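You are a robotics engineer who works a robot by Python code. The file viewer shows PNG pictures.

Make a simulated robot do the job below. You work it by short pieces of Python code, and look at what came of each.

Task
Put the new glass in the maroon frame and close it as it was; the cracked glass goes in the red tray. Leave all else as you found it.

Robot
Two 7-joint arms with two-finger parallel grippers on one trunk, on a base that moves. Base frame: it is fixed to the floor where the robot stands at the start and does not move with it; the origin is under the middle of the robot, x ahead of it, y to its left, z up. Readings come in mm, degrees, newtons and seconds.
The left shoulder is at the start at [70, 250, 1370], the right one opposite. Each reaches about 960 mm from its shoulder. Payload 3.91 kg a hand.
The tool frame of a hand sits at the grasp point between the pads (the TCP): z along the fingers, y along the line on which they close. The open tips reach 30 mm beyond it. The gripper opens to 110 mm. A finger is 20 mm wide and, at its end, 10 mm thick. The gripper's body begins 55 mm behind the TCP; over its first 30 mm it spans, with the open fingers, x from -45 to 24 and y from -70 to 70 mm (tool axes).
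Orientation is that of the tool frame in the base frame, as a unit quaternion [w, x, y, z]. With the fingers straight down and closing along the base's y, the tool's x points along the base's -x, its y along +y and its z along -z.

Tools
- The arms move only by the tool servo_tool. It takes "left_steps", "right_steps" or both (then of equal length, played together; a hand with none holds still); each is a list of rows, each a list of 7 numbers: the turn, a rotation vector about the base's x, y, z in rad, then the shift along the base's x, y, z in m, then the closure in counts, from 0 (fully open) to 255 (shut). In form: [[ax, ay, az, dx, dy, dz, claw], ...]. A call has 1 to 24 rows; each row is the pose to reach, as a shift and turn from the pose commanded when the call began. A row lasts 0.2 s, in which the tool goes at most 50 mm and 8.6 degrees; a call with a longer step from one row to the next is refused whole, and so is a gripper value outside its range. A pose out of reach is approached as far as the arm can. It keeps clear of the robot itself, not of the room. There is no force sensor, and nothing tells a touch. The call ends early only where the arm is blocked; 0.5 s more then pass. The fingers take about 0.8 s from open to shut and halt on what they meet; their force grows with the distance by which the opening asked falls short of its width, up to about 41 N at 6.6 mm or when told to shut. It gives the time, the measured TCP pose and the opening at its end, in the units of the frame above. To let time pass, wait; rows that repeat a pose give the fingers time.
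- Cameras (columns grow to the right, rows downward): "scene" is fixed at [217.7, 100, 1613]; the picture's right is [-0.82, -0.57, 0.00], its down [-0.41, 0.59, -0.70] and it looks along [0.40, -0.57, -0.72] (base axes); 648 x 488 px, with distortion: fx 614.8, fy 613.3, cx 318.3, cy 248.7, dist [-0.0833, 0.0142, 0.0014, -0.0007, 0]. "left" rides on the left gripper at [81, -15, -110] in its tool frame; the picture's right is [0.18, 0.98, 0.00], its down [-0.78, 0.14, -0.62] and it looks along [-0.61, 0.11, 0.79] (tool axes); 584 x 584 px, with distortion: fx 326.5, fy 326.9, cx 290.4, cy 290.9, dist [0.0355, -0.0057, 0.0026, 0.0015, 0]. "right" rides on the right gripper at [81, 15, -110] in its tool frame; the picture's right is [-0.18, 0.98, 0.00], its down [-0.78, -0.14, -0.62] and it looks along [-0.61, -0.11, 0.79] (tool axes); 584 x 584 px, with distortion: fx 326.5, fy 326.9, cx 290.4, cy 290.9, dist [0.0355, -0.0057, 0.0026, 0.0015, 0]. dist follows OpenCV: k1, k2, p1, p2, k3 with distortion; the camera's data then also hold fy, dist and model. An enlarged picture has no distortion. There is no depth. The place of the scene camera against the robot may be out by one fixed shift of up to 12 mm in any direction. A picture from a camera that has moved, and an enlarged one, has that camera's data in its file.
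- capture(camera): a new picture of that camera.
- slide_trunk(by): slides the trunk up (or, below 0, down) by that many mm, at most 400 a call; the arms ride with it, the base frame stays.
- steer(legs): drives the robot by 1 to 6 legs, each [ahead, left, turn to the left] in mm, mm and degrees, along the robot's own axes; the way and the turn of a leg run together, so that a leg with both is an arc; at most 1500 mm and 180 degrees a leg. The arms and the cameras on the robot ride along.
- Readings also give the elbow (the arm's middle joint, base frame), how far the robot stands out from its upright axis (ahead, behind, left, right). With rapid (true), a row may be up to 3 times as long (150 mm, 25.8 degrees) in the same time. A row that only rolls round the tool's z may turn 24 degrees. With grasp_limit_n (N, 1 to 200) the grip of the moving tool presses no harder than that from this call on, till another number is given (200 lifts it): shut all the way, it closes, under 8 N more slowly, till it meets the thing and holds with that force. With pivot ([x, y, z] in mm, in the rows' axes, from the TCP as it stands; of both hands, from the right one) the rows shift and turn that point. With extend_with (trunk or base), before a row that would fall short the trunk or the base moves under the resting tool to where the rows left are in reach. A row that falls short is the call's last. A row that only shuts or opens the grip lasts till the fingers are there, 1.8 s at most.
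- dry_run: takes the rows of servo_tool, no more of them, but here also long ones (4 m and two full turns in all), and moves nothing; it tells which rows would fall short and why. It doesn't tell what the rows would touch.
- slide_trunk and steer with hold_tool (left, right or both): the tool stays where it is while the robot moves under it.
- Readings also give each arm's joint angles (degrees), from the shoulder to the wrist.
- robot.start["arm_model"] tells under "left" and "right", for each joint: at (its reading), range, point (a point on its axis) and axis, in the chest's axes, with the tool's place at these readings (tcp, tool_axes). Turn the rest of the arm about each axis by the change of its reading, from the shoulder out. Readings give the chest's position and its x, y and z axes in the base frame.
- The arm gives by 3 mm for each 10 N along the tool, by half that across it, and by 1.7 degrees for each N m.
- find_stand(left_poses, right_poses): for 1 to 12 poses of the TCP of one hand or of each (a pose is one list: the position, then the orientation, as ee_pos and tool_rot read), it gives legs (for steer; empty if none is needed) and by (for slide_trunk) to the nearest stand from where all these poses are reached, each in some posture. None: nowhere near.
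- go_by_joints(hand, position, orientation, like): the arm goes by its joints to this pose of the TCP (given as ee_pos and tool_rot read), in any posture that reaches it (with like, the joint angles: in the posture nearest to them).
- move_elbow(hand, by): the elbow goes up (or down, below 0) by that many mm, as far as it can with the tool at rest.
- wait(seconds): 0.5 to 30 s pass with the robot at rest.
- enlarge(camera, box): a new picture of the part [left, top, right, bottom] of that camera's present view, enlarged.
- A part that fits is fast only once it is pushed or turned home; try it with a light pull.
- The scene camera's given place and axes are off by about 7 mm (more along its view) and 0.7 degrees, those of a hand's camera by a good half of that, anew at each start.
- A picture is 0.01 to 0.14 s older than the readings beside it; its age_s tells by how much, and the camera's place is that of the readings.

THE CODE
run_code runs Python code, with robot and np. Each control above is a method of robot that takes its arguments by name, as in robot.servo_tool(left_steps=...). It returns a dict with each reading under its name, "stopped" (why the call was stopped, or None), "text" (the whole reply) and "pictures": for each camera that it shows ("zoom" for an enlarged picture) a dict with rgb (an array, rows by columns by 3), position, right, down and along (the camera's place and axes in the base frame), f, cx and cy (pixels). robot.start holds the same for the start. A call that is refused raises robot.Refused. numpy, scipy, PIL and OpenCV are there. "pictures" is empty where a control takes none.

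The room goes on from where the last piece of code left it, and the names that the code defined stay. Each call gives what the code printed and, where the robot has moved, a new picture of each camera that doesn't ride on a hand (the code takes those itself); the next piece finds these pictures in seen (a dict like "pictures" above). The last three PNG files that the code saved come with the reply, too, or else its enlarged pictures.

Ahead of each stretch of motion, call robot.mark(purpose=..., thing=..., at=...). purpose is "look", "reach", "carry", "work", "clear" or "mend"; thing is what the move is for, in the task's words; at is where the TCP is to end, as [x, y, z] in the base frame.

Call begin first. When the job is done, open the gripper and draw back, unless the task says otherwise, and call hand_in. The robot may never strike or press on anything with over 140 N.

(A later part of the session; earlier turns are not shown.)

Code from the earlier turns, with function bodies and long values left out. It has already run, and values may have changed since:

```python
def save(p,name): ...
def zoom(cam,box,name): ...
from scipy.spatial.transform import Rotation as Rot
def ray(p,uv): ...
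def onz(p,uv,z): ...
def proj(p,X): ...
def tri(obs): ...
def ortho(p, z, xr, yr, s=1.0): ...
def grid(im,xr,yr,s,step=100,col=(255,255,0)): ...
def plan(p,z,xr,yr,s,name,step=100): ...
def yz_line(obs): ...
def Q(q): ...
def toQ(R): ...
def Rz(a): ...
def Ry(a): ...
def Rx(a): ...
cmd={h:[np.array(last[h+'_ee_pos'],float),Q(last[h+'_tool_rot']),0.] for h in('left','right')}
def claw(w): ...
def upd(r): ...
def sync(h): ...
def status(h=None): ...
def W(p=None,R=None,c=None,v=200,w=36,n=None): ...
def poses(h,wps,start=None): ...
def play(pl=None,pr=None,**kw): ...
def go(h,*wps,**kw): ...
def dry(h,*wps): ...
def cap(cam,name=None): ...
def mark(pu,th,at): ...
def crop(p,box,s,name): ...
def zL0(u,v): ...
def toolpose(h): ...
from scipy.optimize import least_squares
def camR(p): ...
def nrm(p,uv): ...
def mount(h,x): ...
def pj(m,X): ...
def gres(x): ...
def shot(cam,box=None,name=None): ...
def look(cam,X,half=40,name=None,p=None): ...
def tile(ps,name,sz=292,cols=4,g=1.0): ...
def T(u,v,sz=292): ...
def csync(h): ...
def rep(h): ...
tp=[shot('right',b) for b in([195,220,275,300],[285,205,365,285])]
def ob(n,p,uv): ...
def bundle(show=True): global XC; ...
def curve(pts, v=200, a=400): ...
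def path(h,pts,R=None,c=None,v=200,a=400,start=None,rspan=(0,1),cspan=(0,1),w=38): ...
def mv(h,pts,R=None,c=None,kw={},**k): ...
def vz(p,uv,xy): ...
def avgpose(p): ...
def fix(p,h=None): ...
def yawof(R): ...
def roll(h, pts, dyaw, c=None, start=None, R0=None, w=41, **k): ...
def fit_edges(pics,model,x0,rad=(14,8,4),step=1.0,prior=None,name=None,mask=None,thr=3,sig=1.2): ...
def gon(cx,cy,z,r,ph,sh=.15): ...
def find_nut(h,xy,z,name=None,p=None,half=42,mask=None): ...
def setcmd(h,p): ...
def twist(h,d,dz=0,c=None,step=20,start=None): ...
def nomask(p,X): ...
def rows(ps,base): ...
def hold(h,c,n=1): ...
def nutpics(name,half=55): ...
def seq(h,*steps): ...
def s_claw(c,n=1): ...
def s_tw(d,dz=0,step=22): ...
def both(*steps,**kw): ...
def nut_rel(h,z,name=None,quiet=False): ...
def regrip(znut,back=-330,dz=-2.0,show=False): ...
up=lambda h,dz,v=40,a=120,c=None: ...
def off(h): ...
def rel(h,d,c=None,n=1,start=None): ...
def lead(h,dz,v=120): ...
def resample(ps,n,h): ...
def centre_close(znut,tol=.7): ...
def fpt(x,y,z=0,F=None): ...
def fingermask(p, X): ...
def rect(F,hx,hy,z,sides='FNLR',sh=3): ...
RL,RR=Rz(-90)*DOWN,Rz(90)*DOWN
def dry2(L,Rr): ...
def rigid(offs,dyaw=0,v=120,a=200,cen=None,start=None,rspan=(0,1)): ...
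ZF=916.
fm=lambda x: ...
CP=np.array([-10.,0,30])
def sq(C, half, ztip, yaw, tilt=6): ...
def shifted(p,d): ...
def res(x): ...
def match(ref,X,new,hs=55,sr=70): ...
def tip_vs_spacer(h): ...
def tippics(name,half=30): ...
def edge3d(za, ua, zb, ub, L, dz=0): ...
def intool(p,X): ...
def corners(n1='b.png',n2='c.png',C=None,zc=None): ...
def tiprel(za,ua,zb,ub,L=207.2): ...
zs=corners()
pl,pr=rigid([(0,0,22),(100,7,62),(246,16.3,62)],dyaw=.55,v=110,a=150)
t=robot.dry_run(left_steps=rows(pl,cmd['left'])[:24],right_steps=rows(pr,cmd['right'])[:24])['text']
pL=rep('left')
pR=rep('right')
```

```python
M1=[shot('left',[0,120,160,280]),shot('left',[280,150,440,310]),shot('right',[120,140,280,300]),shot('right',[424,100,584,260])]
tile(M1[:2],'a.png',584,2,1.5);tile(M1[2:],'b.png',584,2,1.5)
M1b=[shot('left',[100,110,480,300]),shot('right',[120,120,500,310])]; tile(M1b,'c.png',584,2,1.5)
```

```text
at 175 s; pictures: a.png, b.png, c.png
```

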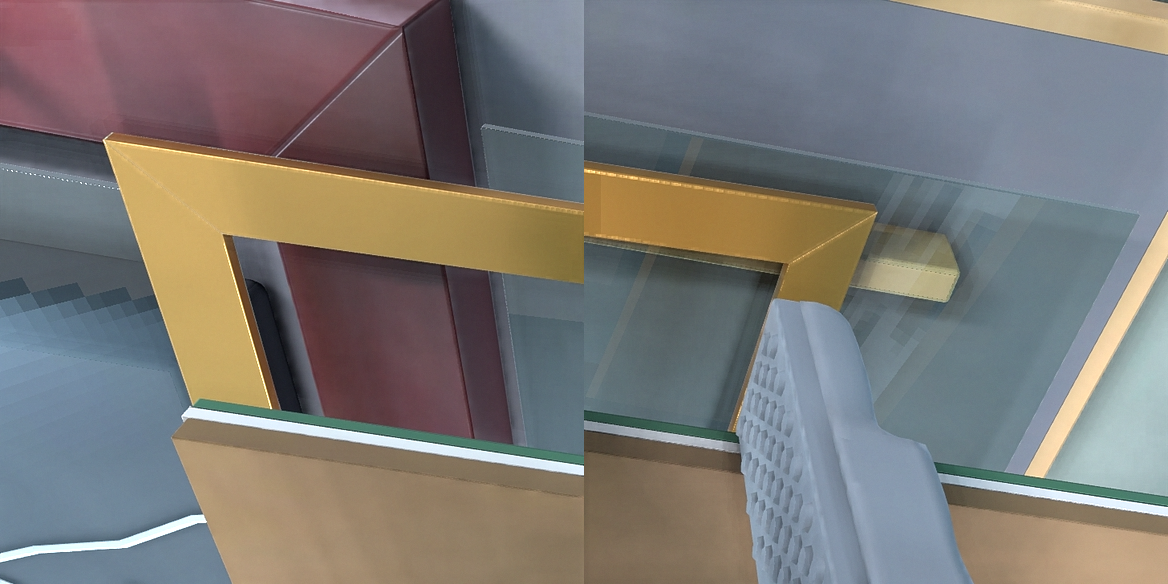

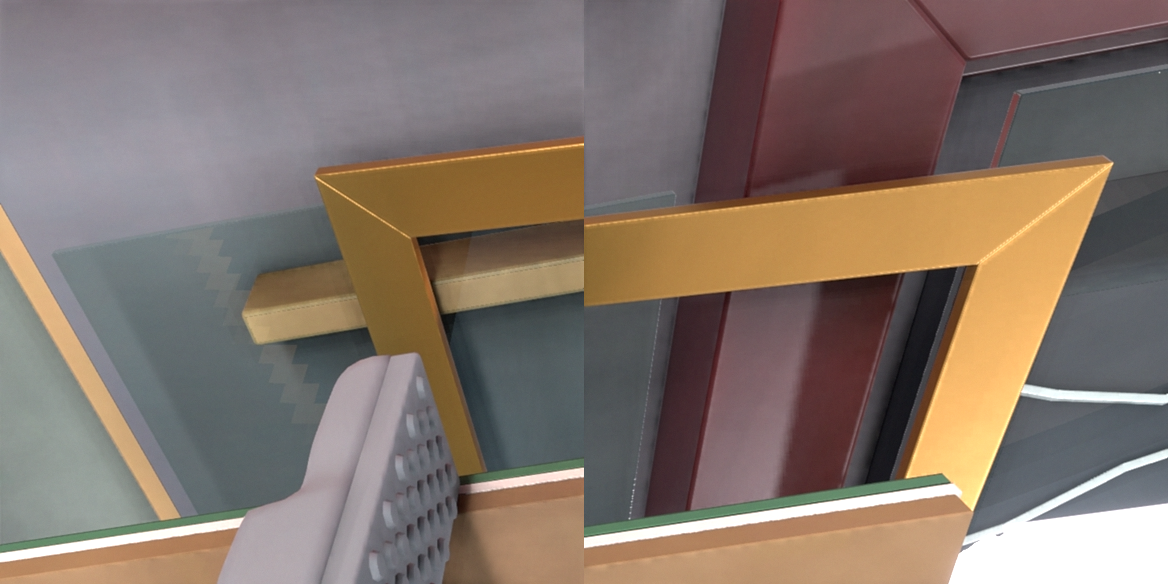

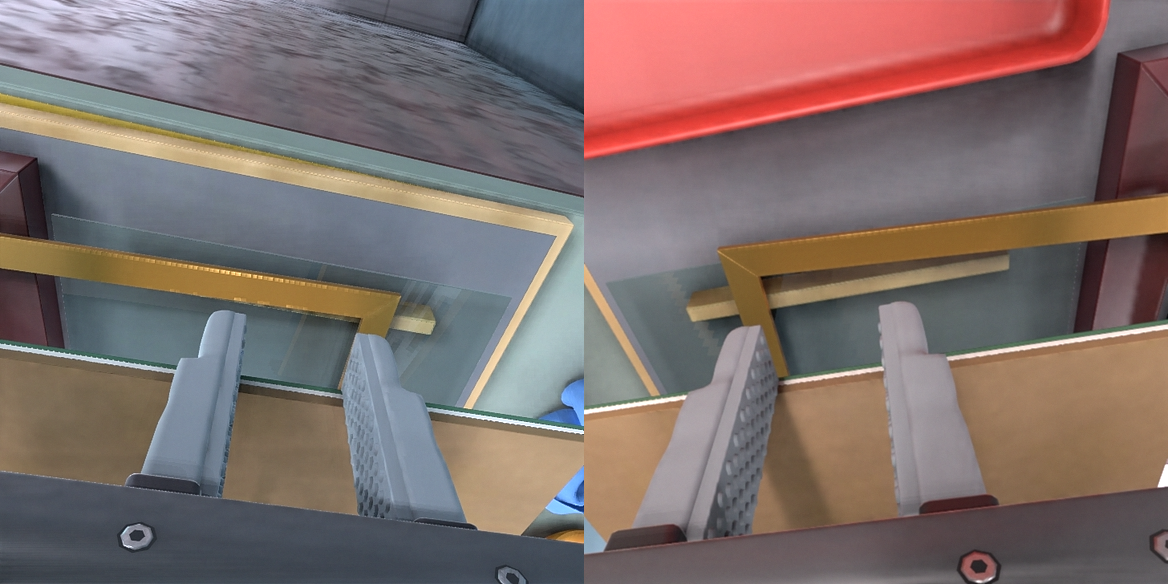

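```python
obs=[(M1[0],(104,141),(-1,1)),(M1[1],(877-584,211),(1,1)),(M1[2],(316,176),(1,-1)),(M1[3],(1113-584,163),(-1,-1))]
def spm(x,sx,sy,z=0): return x[:3]+Rot.from_euler('ZYX',x[3:6],degrees=True).apply([sx*103.6,sy*78.6,z])
s=least_squares(lambda x:np.concatenate([proj(p,spm(x,*c))[0]-uv for p,uv,c in obs]),[690,245,925,0,4,0]); print(s.x,s.fun)
for c in[(-1,1),(1,1),(1,-1),(-1,-1)]: print(c,spm(s.x,*c))
print('rail width',onz(M1[0],(223,235),932)-onz(M1[0],(104,141),933))
A,B=edge3d(M1[0],(482,128),M1[1],(1139-584,214),207.2); print('new glass L',A,B)
A,B=edge3d(M1[2],(51,251),M1[3],(677-584,195),207.2); print('new glass R',A,B)
print('cracked FR',onz(M1[3],(1017-584,95),929),'rabbet FR',onz(M1[3],(966-584,62),916))
H=[shot('left',[25,205,85,265]),shot('left',[458,265,518,325]),shot('right',[50,268,110,328]),shot('right',[495,200,555,260])]
tile(H[:2],'a.png',584,2,1.5);tile(H[2:],'b.png',584,2,1.5)
```

```text
[698.25 250.28 923.32  -0.27   5.35  -0.15] [ 1.28  1.5  -1.76  0.83  1.92  1.01 -0.78  1.12]
(-1, 1) [595.45 329.36 932.78]
(1, 1) [801.74 328.4  913.45]
(1, -1) [801.05 171.2  913.85]
(-1, -1) [594.76 172.16 933.19]
rail width [ 13.96 -13.88  -1.  ]
new glass L [646.64 333.41 910.32] [853.81 336.84 910.32]
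new glass R [856.37 178.06 911.16] [649.18 175.88 911.16]
cracked FR [609.46 161.2  929.  ] rabbet FR [610.26 160.19 916.  ]
at 175 s; pictures: a.png, b.png
```

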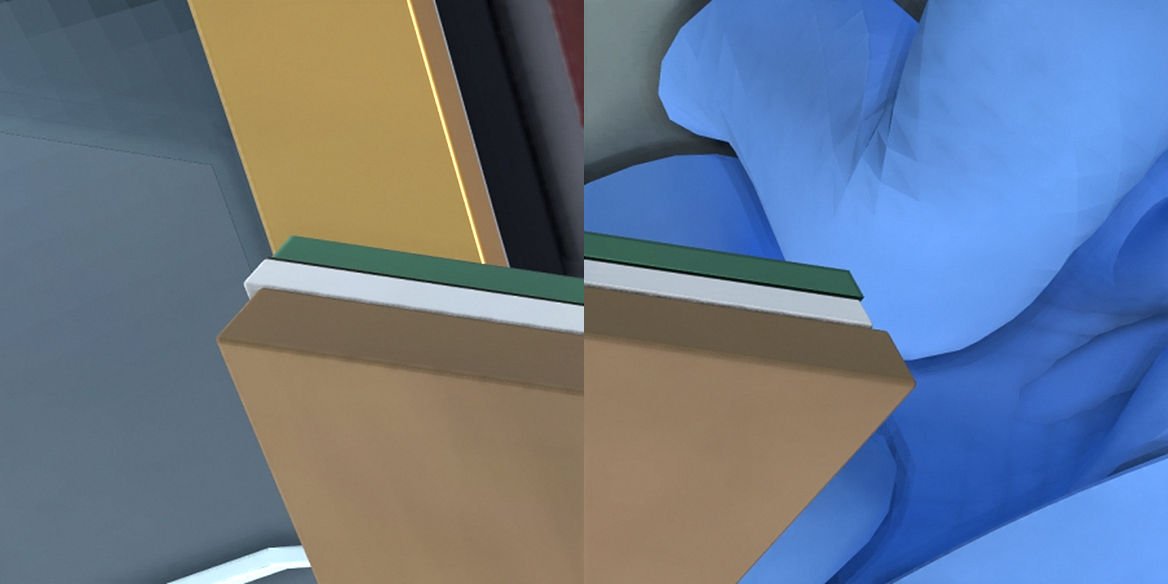

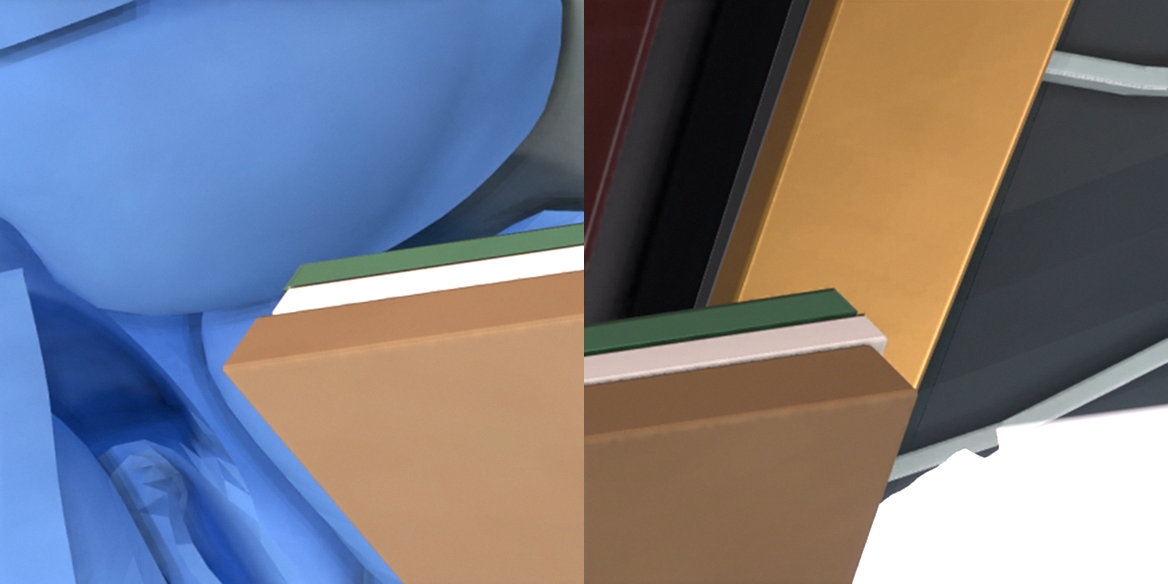

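```python
print('L mat',tiprel(H[0],(294,236),H[1],(265,270)));print('R mat',tiprel(H[2],(304,265),H[3],(250,288)))
SPF=s.x.copy()
def trunk(by):
    r=robot.slide_trunk(by=by); upd(r)
    if r['stopped']: print(r['text'])
    for h in cmd: cmd[h][0]=cmd[h][0]+[0,0,by]
mark('mend','spacer, mat, print and backing',(698,160,955))
trunk(-55)
_=tippics('a.png'); pL=rep('left');pR=rep('right'); tile([pL,pR],'c.png',584,2)
```

```text
L mat {'along': 1.94, 'gap': -1.27, 'dz': -3.5, 'M': array([ 748.85,  336.65, 1000.62]), 'yaw': 1.13}
R mat {'along': -1.54, 'gap': -0.75, 'dz': 0.7, 'M': array([751.55, 178.38, 995.41]), 'yaw': 0.77}
left cam [750.43 347.6  972.28] cam-cmd [0.43 5.22 0.09] read-cmd [ 0.41  5.42 -0.19] rot [ 0.79 -0.1   0.12] w 31.5 j [73.6, 27.8, -82.2, 59.2, 81.7, -79.6, -58.5] t 176.3
right cam [753.9  165.28 970.46] cam-cmd [ 3.09 -4.54 -2.23] read-cmd [ 2.89 -4.42 -2.89] rot [-0.85 -0.31 -0.12] w 32.1 j [73.5, -5.6, -78.1, 34.7, 73.4, -80.3, -51.7] t 176.3
at 176 s; pictures: scene, a.png, c.png
```

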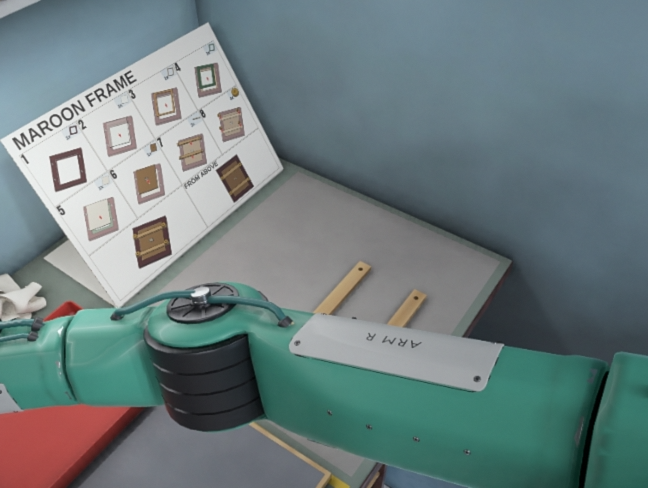

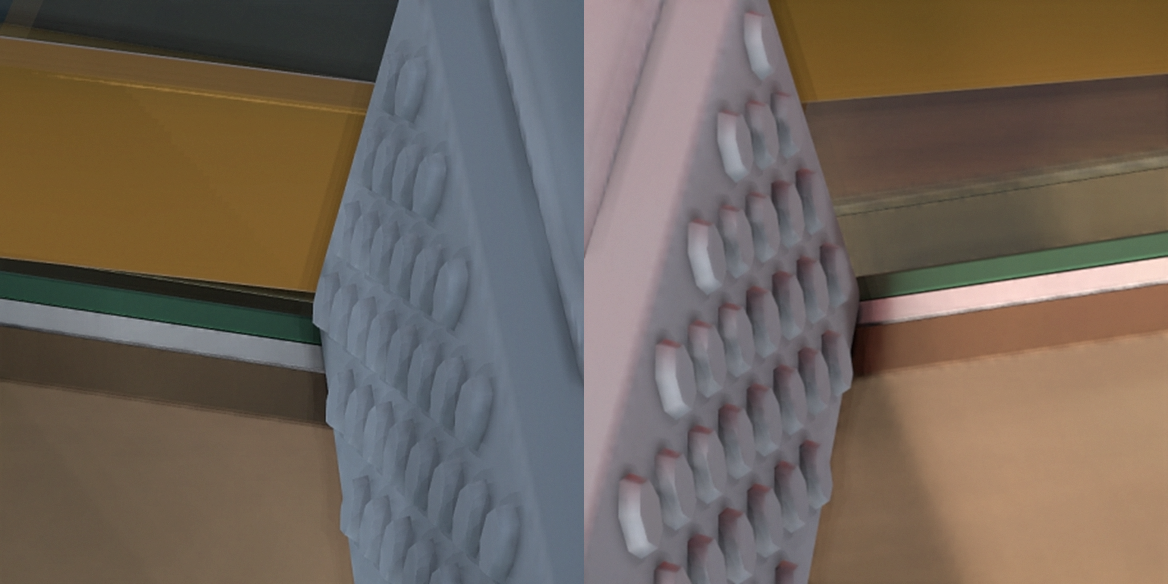

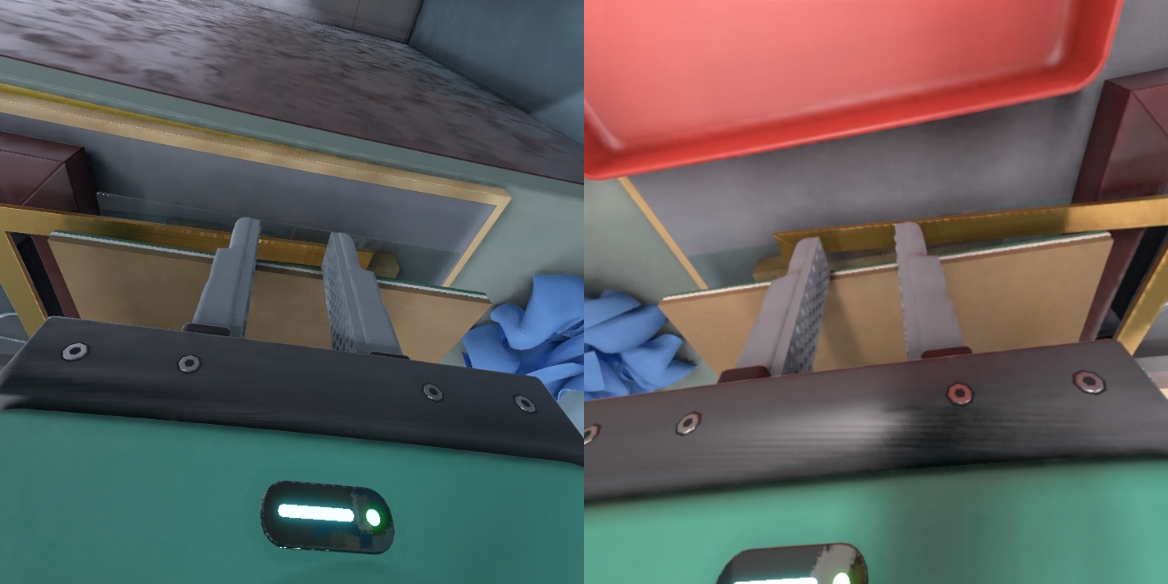

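```python
def rigid3(d,Rr,cen,n,extra={},start=None):
    st=start or {h:cmd[h] for h in cmd}; rv=Rr.as_rotvec(); t=np.arange(1,n+1)/n; f=t*t*(3-2*t); cen=np.array(cen,float)
    return [[(cen+np.array(d,float)*k+np.array(extra.get(h,(0,0,0)),float)*k+Rot.from_rotvec(rv*k).apply(st[h][0]-cen),Rot.from_rotvec(rv*k)*st[h][1],st[h][2]) for k in f] for h in('left','right')]
play(*rigid3((-52,-7.2,-13),Rz(-1.2)*Ry(5.35),(750.4,256.8,943.8),16,{'left':(0,0,-2.3),'right':(0,0,2.3)}))
_=tippics('a.png'); pL=rep('left');pR=rep('right')
H=[shot('left',[25,190,95,260]),shot('left',[450,255,520,325]),shot('right',[50,258,120,328]),shot('right',[490,190,560,260])]
tile(H[:2],'b.png',584,2,1.5);tile(H[2:],'c.png',584,2,1.5)
```

```text
left cam [703.2  334.13 958.45] cam-cmd [ 0.77 -0.98  1.65] read-cmd [ 0.37 -0.31  1.6 ] rot [ 0.02 -0.16  0.14] w 31.7 j [71.2, 30.4, -81.8, 66.7, 83.3, -82.9, -54.8] t 179.9
right cam [701.05 164.36 960.88] cam-cmd [ 1.38  1.79 -0.94] read-cmd [ 0.72  2.13 -1.43] rot [ 0.15 -0.02 -0.04] w 31.7 j [70.0, 0.4, -76.9, 49.0, 74.5, -85.1, -42.9] t 179.9
at 180 s; pictures: scene, a.png, b.png, c.png
```

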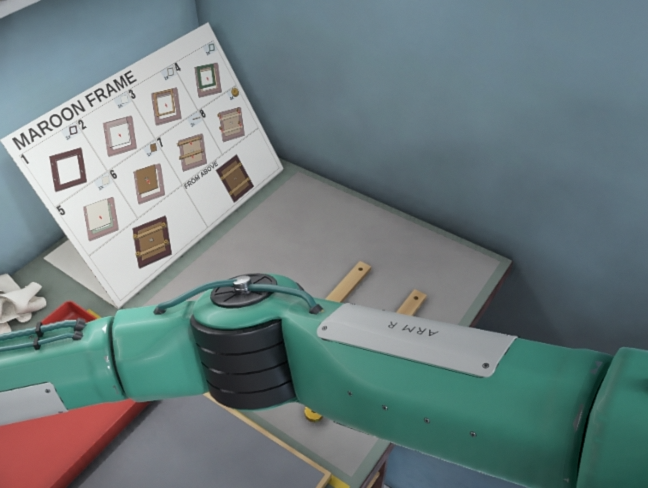

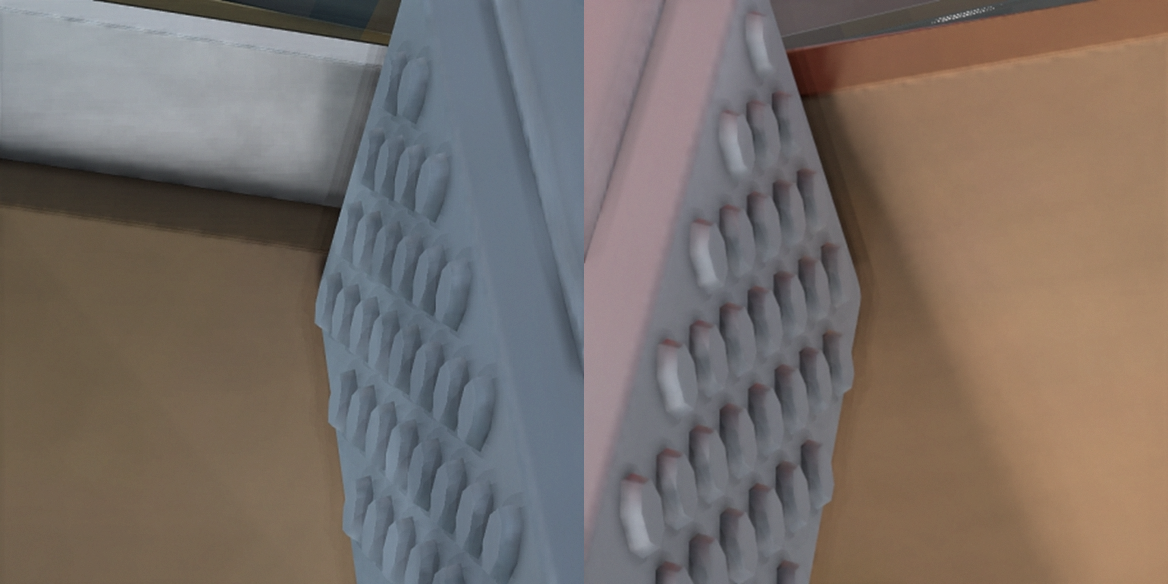

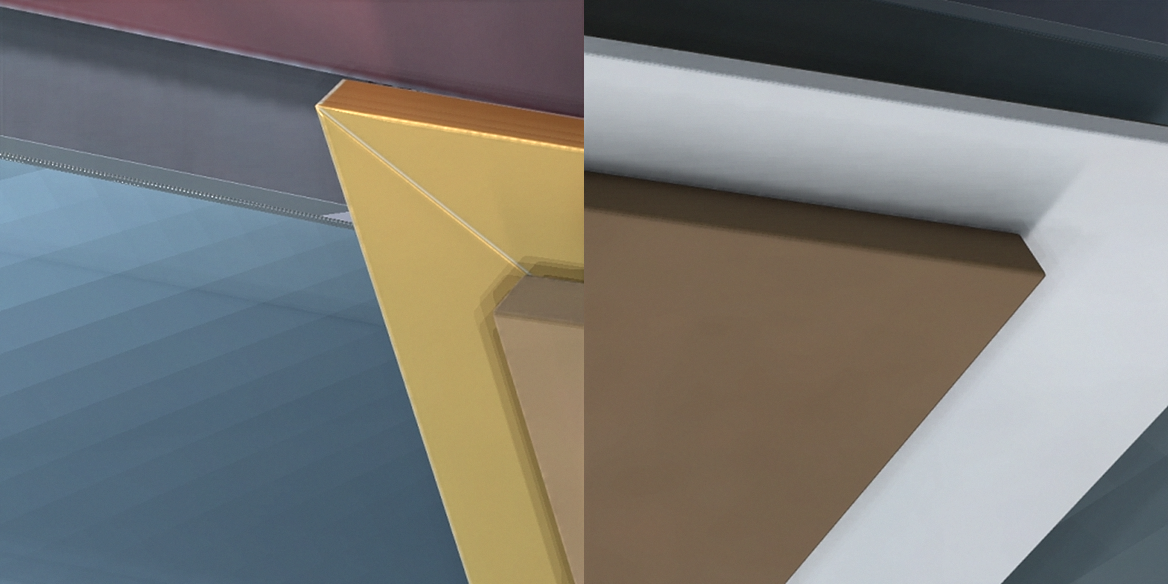

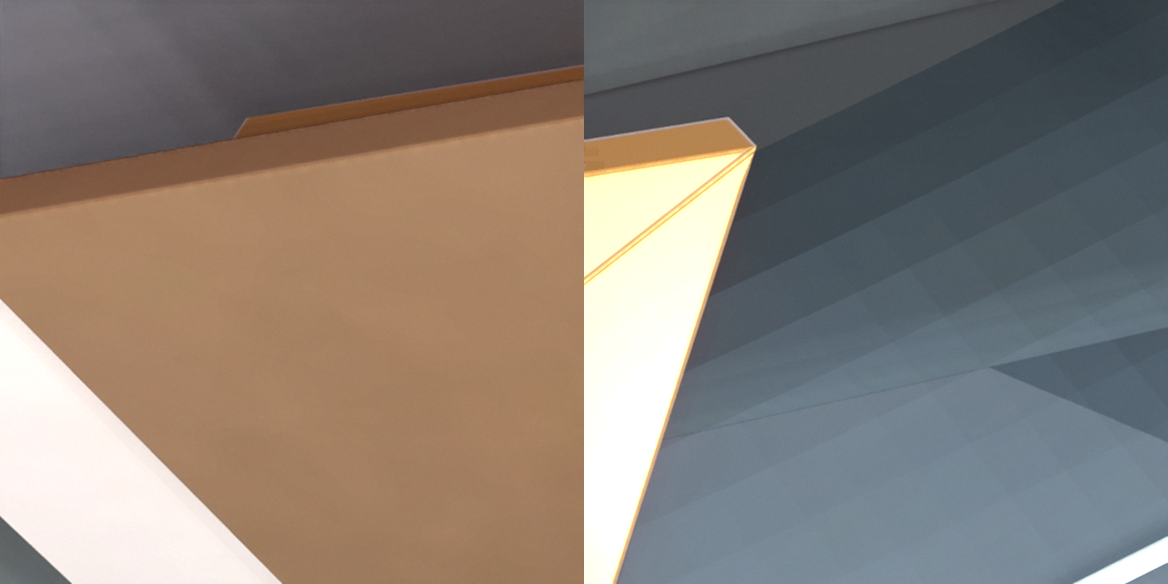

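```python
tile([pL,pR],'a.png',584,2,1.2)
K=[shot('left',[50,140,330,420]),shot('left',[304,140,584,420]),shot('right',[0,140,280,420]),shot('right',[260,130,540,410])]
tile(K[:2],'b.png',584,2,1.3);tile(K[2:],'c.png',584,2,1.3)
```

```text
at 180 s; pictures: a.png, b.png, c.png
```

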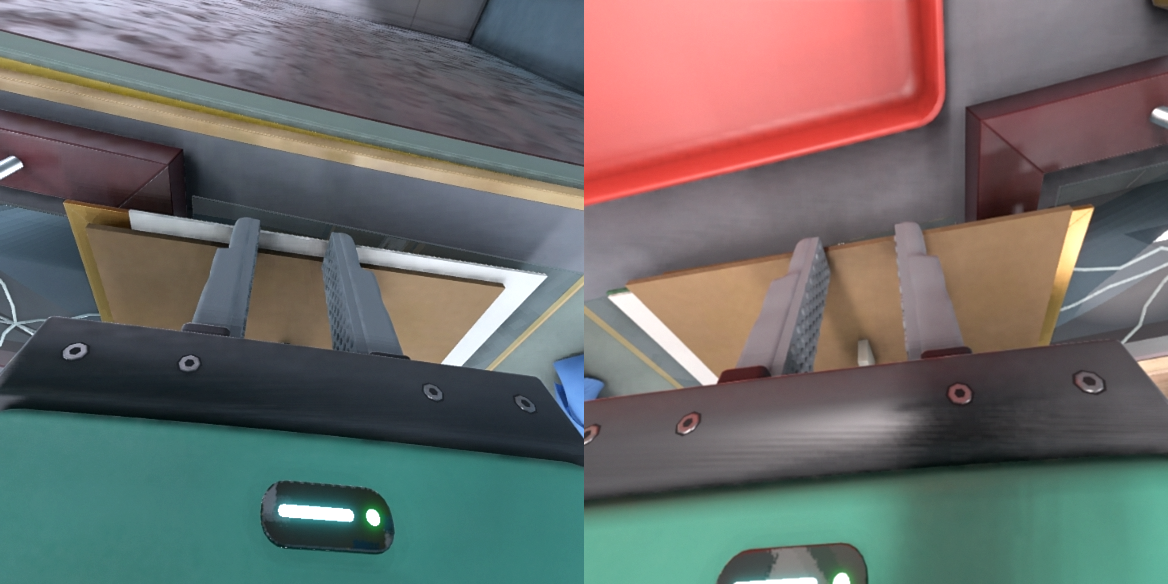

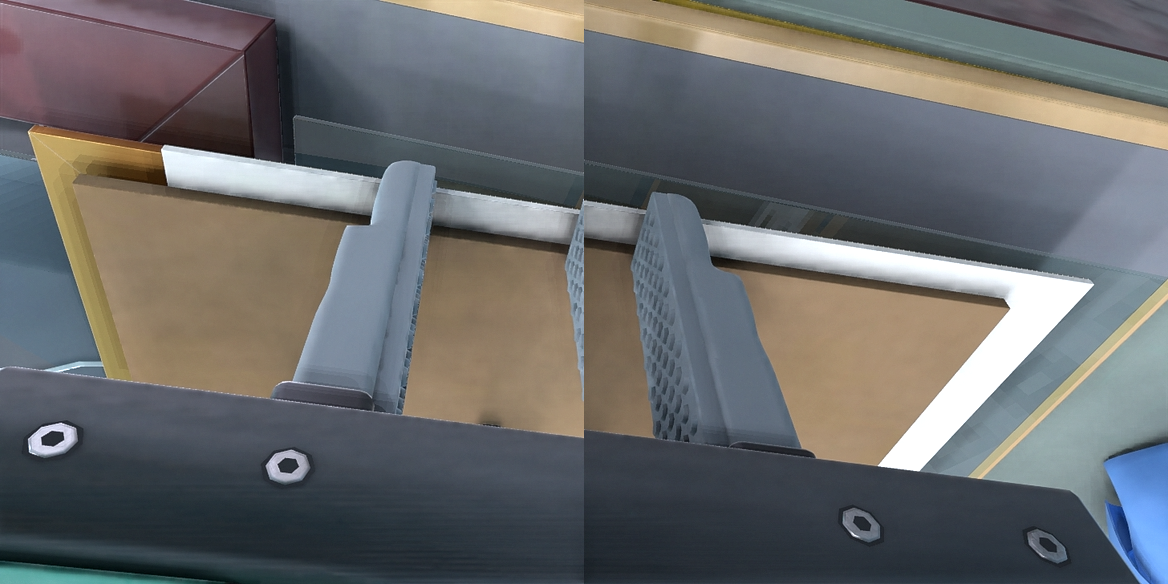

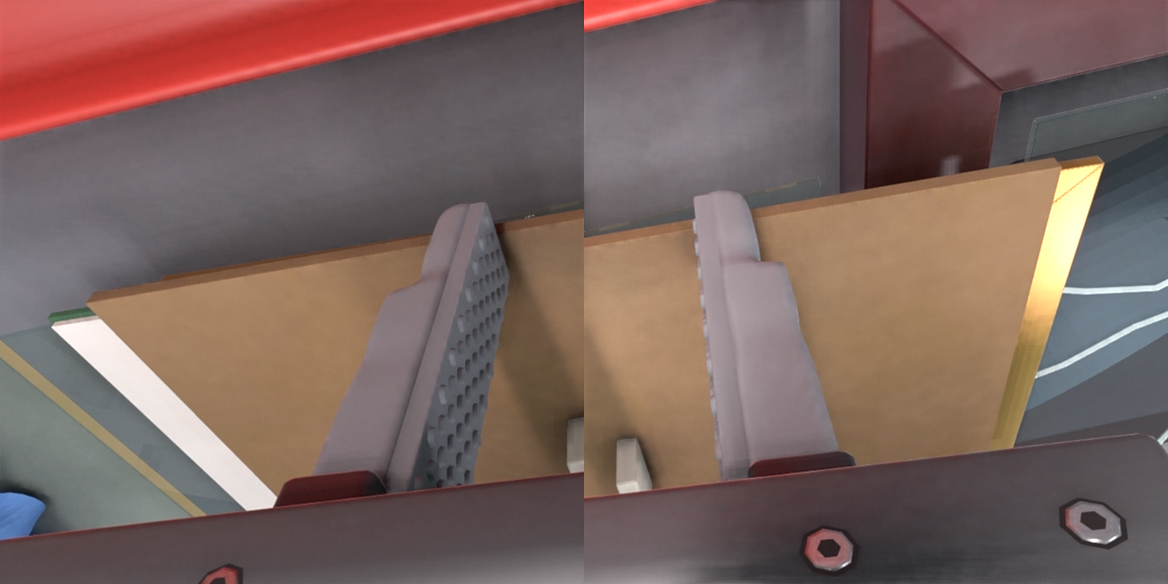

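```python
def fitplate(obs,x0):
    s=least_squares(lambda x:np.r_[np.concatenate([proj(p,spm(x,*c))[0]-uv for p,uv,c in obs]),(x[3:]-np.array(x0[3:]))*.3],x0); return s.x,np.abs(s.fun).max()
print('backing',fitplate([(K[0],(73,183),(-1,1)),(K[1],(425,309),(1,1)),(K[2],(87,303),(1,-1)),(K[3],(476,166),(-1,-1))],[707,245,930,0,5.3,0]))
print('print',fitplate([(K[0],(162,150),(-1,1)),(K[1],(510,284),(1,1)),(K[2],(51,322),(1,-1))],[724,250,925,0,5.3,0]))
print('spacer',onz(K[0],(28,131),932.8),onz(K[3],(520,164),933.2))
print('new glass',onz(K[0],(293,120),911),onz(K[3],(821-584,181),911))
for z in(882,):
    print('table edge',onz(pL,(584,163),z),onz(pL,(10,30),z),'board edge',onz(pL,(584,204),895.5),onz(pL,(584,190),895.5))
```

```text
backing (array([710.57, 244.99, 928.92,   0.57,   5.14,  -0.11]), np.float64(1.6176293308328695))
print (array([730.16, 255.94, 928.29,  -2.03,   8.49,  -1.98]), np.float64(2.92934373270009))
spacer [595.48 330.12 932.8 ] [594.85 171.15 933.2 ]
new glass [646.45 333.44 911.  ] [648.94 175.06 911.  ]
table edge [830.54 379.39 882.  ] [557.11 379.66 882.  ] board edge [834.58 365.47 895.5 ] [829.46 371.65 895.5 ]
at 180 s; pictures: none, as the robot has not moved
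```

```python
def sqp(C,half,ztip,yaw,tilt=3,pitch=0):
    out={}
    for h,s,R in(('left',1,Rx(-tilt)*RL),('right',-1,Rx(tilt)*RR)):
        hf=half[h] if isinstance(half,dict) else half
        R=Rz(yaw)*Ry(pitch)*R; pt=np.r_[C[:2],ztip]+Rz(yaw).apply([0,s*hf,0]); out[h]=(pt-R.apply(CP),R)
    return out
def goto2(tgs,ns,c=None,**kw):
    P={}
    for h in cmd:
        P[h]=poses(h,[W(t[h][0],t[h][1],c,n=n) for t,n in zip(tgs,ns)])
    return play(P['left'],P['right'],**kw)
setcmd('left',pL);setcmd('right',pR)
C=(698,255.3)
mark('mend','spacer, mat, print and backing',(698,165,948))
goto2([sqp(C,{'left':78,'right':90},935,.8,5,5.35),sqp(C,{'left':85,'right':97},932,.8,3,5.35),sqp(C,{'left':85,'right':97},918.3,.8,3,5.35)],[2,1,3])
pL=rep('left');pR=rep('right'); tile([pL,pR],'a.png',584,2,1.2); _=tippics('b.png',50)
```

```text
left cam [698.2  351.8  945.67] cam-cmd [-1.2  -0.08 -1.93] read-cmd [-1.9  -0.19 -0.91] rot [ 0.14  0.18 -0.31] w 31.5 j [70.6, 31.3, -82.8, 66.9, 81.2, -83.4, -54.3] t 181.4
right cam [701.54 147.89 946.88] cam-cmd [-0.72  1.1  -0.73] read-cmd [-1.86  1.61 -1.21] rot [-0.06 -0.27 -0.04] w 31.7 j [69.6, 0.8, -78.2, 48.5, 72.8, -86.0, -44.4] t 181.4
at 181 s; pictures: scene, a.png, b.png
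```

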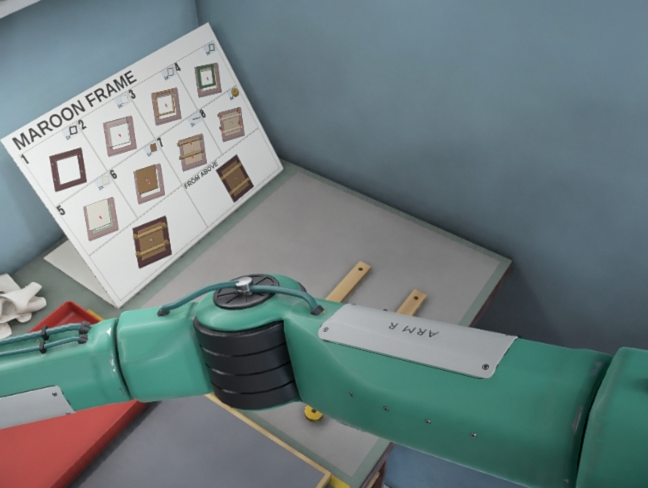

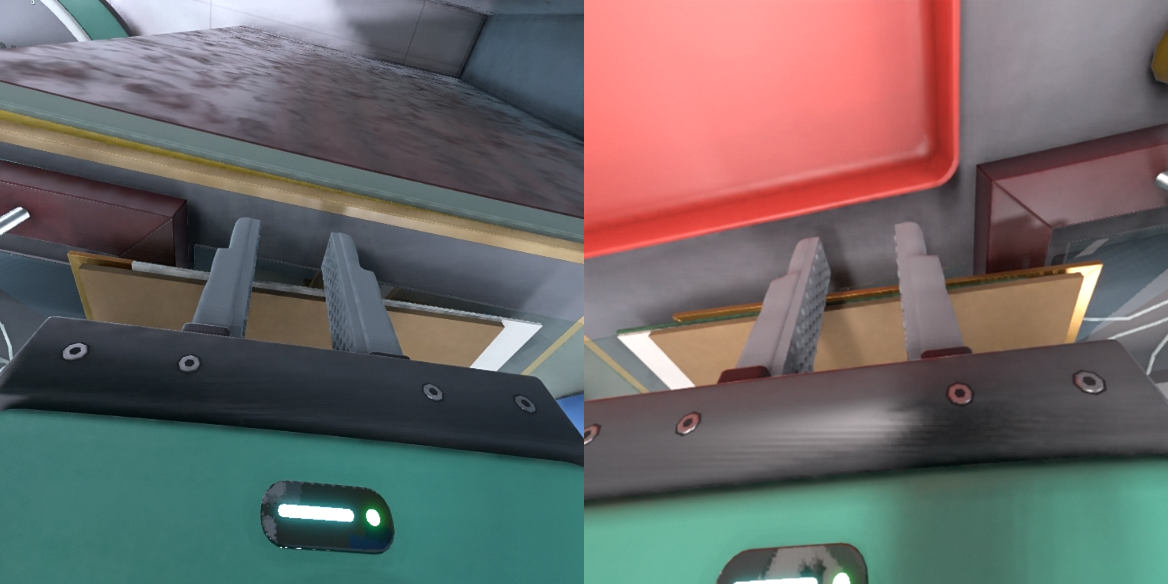

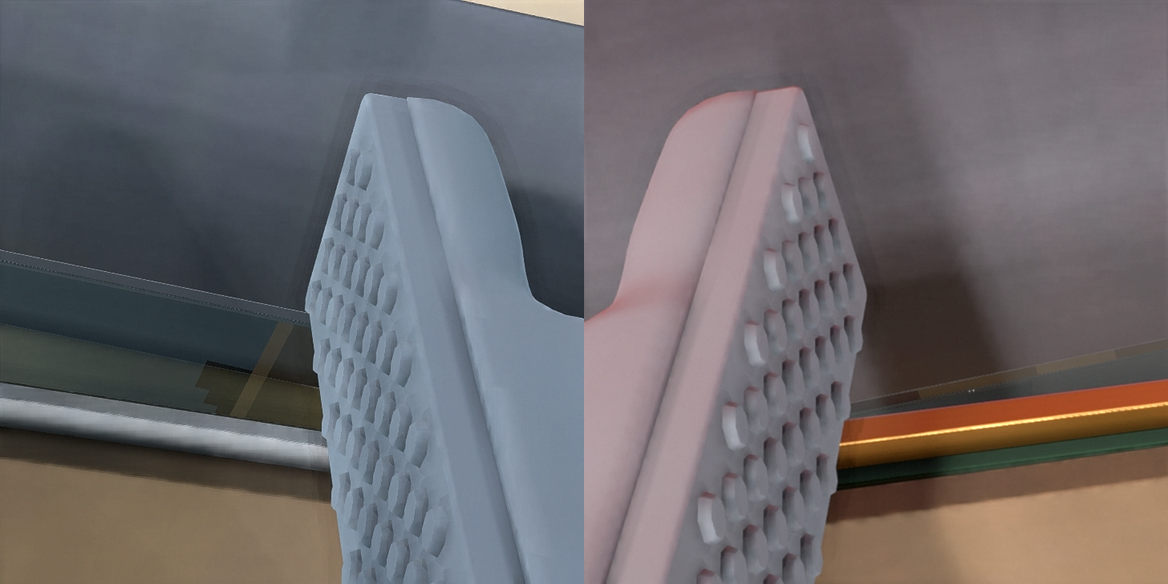

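```python
setcmd('left',pL);setcmd('right',pR)
goto2([sqp(C,{'left':81,'right':86},918,.8,3,5.35),sqp(C,75.6,918,.8,3,5.35)],[2,4])
pL=rep('left');pR=rep('right'); tile([pL,pR],'a.png',584,2,1.2); _=tippics('b.png',50)
```

```text
left cam [698.9  343.93 948.33] cam-cmd [-0.63  1.44  1.03] read-cmd [-1.63  1.81  0.59] rot [ 0.32  0.22 -0.19] w 31.5 j [70.7, 30.4, -82.7, 66.6, 81.0, -83.7, -53.7] t 182.9
right cam [702.58 163.62 948.04] cam-cmd [ 0.62 -4.57  0.74] read-cmd [ 0.84 -3.89  0.09] rot [-0.    0.1  -0.15] w 31.7 j [69.8, -2.0, -77.9, 45.0, 72.7, -86.0, -45.0] t 182.9
at 183 s; pictures: scene, a.png, b.png
```

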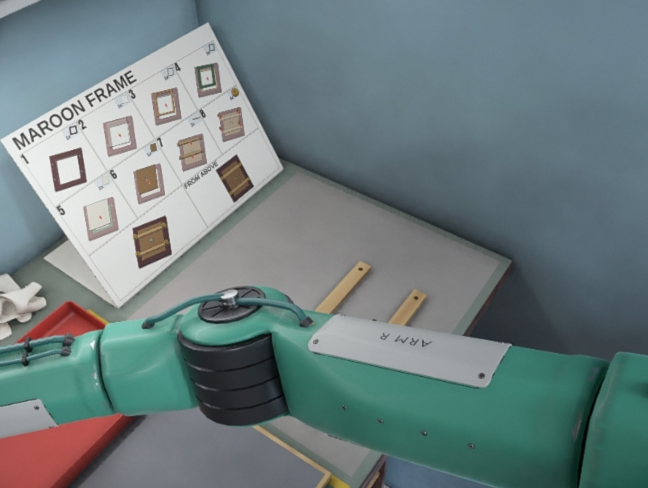

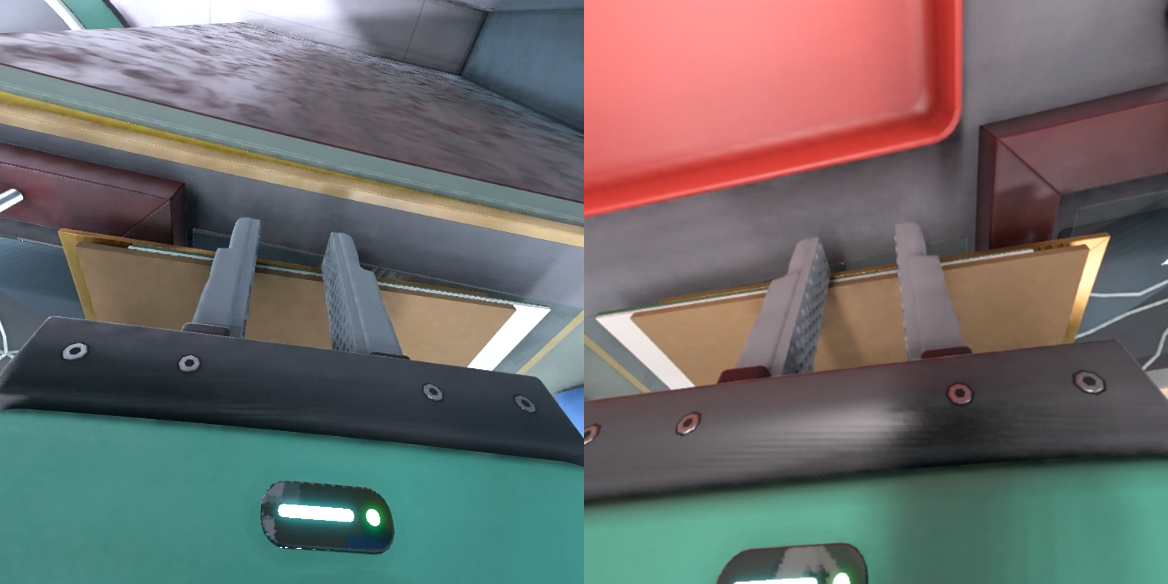

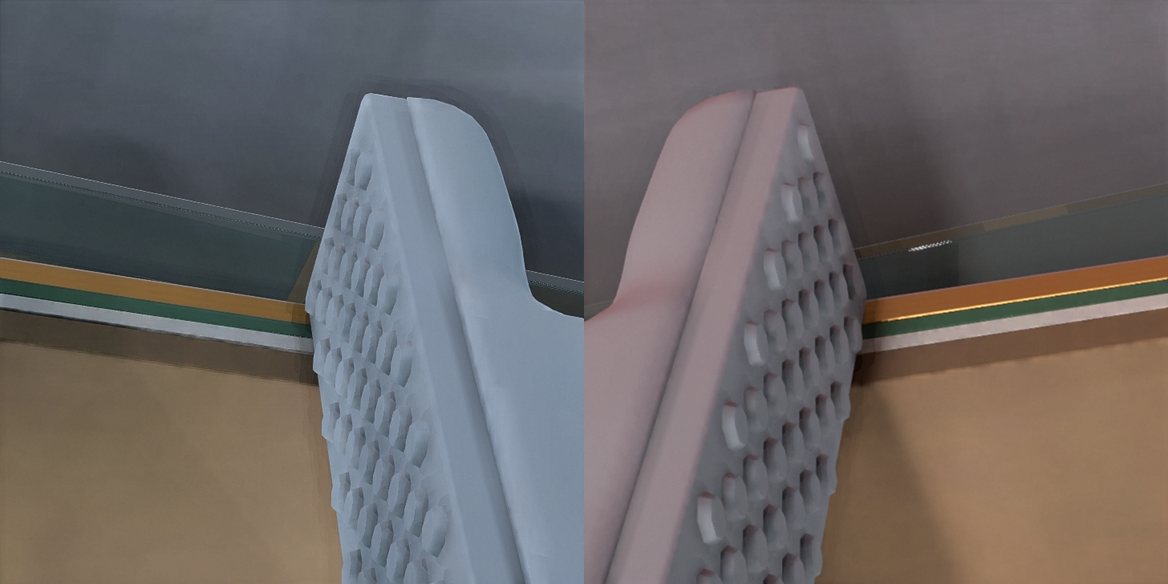

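```python
piv=np.array([801.5,255.3,911.])
a=rigid3((53,2.2,0),Ry(-1.8),piv,12)
b=rigid3((0,0,0),Ry(-2.5),piv+[53,2.2,0],4,start={'left':a[0][-1],'right':a[1][-1]})
play(a[0]+b[0],a[1]+b[1])
pL=rep('left');pR=rep('right'); tile([pL,pR],'a.png',584,2,1.2); _=tippics('b.png',50)
```

```text
left cam [750.6 346.7 941.1] cam-cmd [0.51 2.02 1.54] read-cmd [0.81 2.11 1.44] rot [0.24 0.11 0.03] w 31.5 j [72.1, 25.0, -83.2, 54.6, 80.1, -79.4, -60.0] t 187.7
right cam [756.15 167.46 944.22] cam-cmd [ 3.63 -2.93  4.48] read-cmd [ 2.88 -3.09  4.26] rot [-0.07  0.22 -0.03] w 31.6 j [64.4, -21.3, -7.5, 21.4, 0.9, -87.6, -68.4] t 187.7
at 188 s; pictures: scene, a.png, b.png
```

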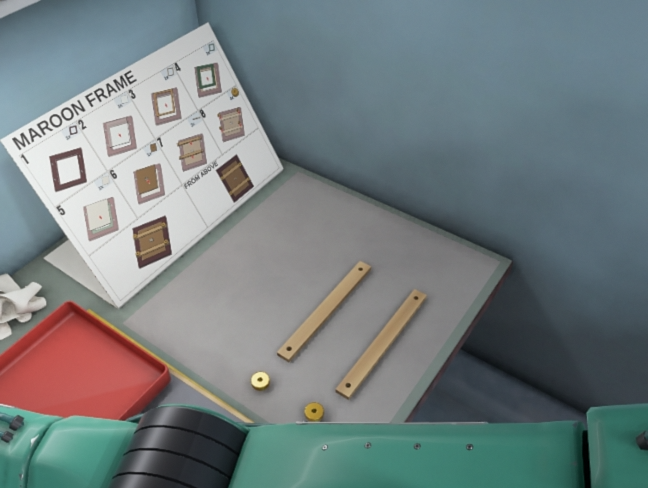

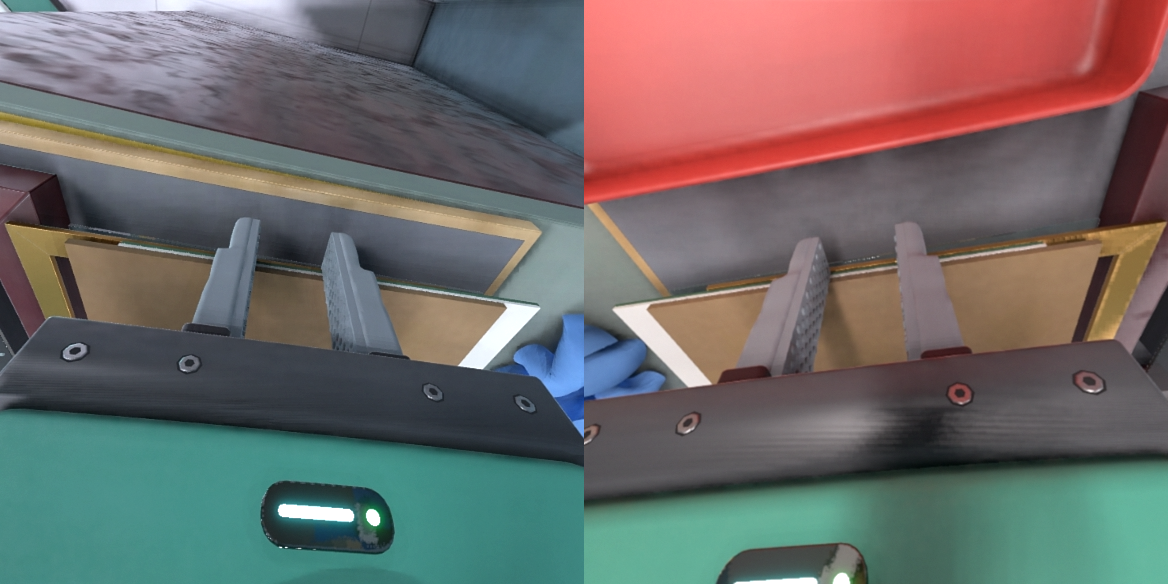

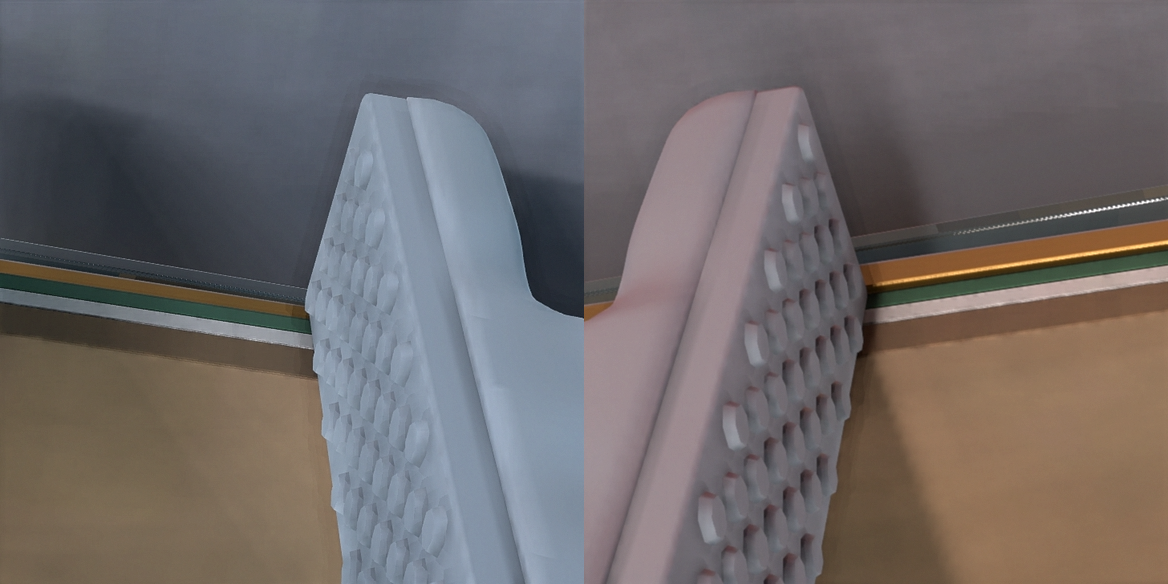

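```python
def ontool(p,uv,xp=10):
    o,v=ray(p,uv); o=intool(p,o); v=p['cR'].inv().apply(v); return o+v*(xp-o[0])/v[0]
z=shot('right',[290,200,400,365],'a.png'); z2=shot('left',[150,200,280,345],'b.png')
q=fix(tp[1])
for uv in [(807,136),(862,125),(910,116),(965,124),(990,155),(1015,230),(1035,320),(1045,360),(1127,362),(1167,470)]:
    print(uv,ontool(q,(uv[0]-584,uv[1]))-[0,35.8/2,0])
status()
```

```text
(807, 136) [10.    1.03 29.34]
(862, 125) [10.   4.3 29.6]
(910, 116) [10.    7.13 29.76]
(965, 124) [10.   10.11 27.65]
(990, 155) [10.   11.03 23.44]
(1015, 230) [10.   11.29 14.65]
(1035, 320) [10.   11.08  5.38]
(1045, 360) [10.   11.05  1.58]
(1127, 362) [10.   14.83  0.32]
(1167, 470) [10.   15.08 -9.02]
left pos [750.9, 346.8, 941.0] err [0.81 2.11 1.44] roterr [0.31 0.11 0.06] w 31.5 j [72.1, 25.0, -83.2, 54.6, 80.1, -79.4, -60.0] elb [424.3, 518.5, 1203.9]
right pos [755.4, 167.3, 944.0] err [ 2.88 -3.09  4.26] roterr [-0.1   0.31 -0.03] w 31.6 j [64.4, -21.3, -7.5, 21.4, 0.9, -87.6, -68.4] elb [412.9, 16.8, 1172.4]
t 187.7 stopped None out [814.0, 290.0, 478.0, 326.0] chest [5.3, 118.9, 1315.3]
at 188 s; pictures: a.png, b.png
```

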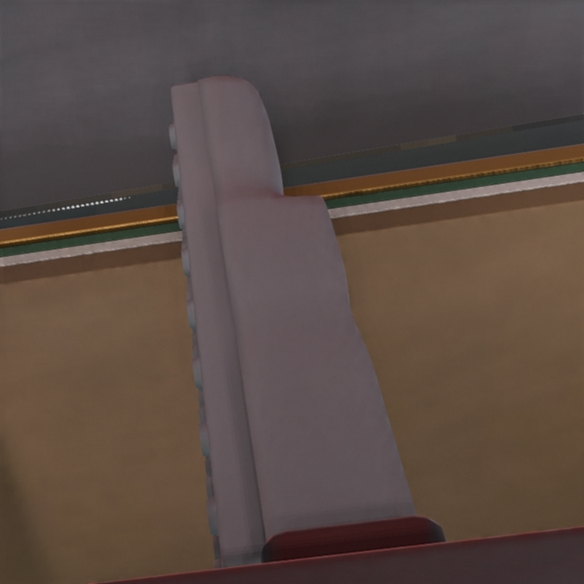

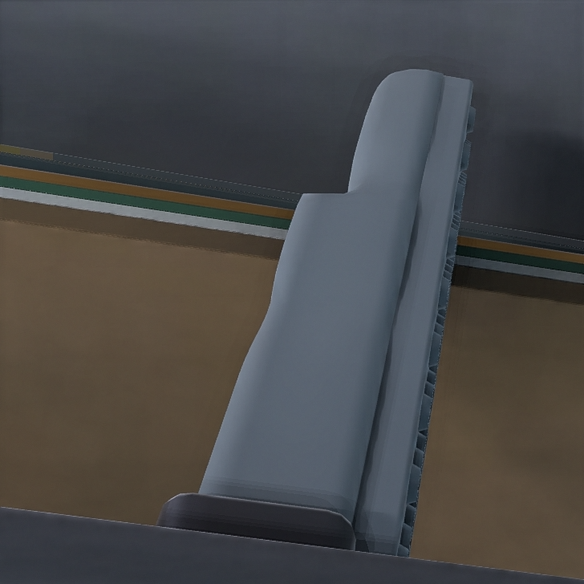

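```python
mark('clear','spacer, mat, print and backing',(520,-230,1060))
play(rel('left',(0,9,0),n=2),rel('right',(0,-9,0),n=2))
pL=rep('left');pR=rep('right'); tile([pL,pR],'a.png',584,2,1.2)
setcmd('left',pL);setcmd('right',pR)
tg=sqp((503.2,238.5),78.6+6,922,0.6,0)
p0=cmd['left'][0]; p1=cmd['right'][0]
pl=path('left',[(p0[0],p0[1]+3,990),(tg['left'][0][0],tg['left'][0][1],990),tg['left'][0]],tg['left'][1],v=200,rspan=(.2,.8))
pr=path('right',[(p1[0]-5,p1[1]-5,1010),(520,-230,1060)],RR,v=220,rspan=(.2,1))
mark('reach','cracked glass',tg['left'][0])
n=max(len(pl),len(pr)); play(resample(pl,n,'left'),resample(pr,n,'right'))
pL=rep('left'); save(pL,'b.png'); status()
zs=[shot('left',[50,200,120,270]),shot('left',[440,250,510,320])]; tile(zs,'c.png',584,2,1.5)
```

```text
left cam [749.71 354.31 939.5 ] cam-cmd [-0.39  0.63 -0.06] read-cmd [-0.69  1.51 -0.36] rot [-0.05  0.09  0.06] w 31.5 j [71.9, 25.8, -82.8, 55.0, 80.2, -79.2, -60.5] t 189.2
right cam [752.5  158.87 940.97] cam-cmd [-0.02 -2.52  1.23] read-cmd [-0.82 -2.09  1.06] rot [0.16 0.32 0.11] w 31.7 j [61.3, -20.5, -7.9, 27.0, 0.7, -90.2, -69.1] t 189.2
left cam [503.16 332.07 953.04] cam-cmd [ 0.95 -1.03  1.04] read-cmd [ 0.29 -0.69  0.3 ] rot [-0.11  0.04  0.07] w 31.5 j [67.1, 48.8, -88.6, 112.3, 69.8, -81.0, -24.4] t 193.5
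left pos [502.5, 332.4, 952.3] err [ 0.29 -0.69  0.3 ] roterr [-0.08  0.08  0.05] w 31.5 j [67.1, 48.8, -88.6, 112.3, 69.8, -81.0, -24.4] elb [327.2, 655.9, 1207.9]
right pos [519.8, -228.9, 1061.0] err [-0.2  1.1  1. ] roterr [ 0.16 -0.32 -0.  ] w 31.7 j [50.1, 60.2, -50.1, 113.0, 74.0, -100.1, -45.6] elb [241.9, -473.2, 1189.2]
t 193.5 stopped None out [575.0, 290.0, 608.0, 675.0] chest [5.6, 117.2, 1316.2]
at 193 s; pictures: scene, a.png, b.png, c.png
```

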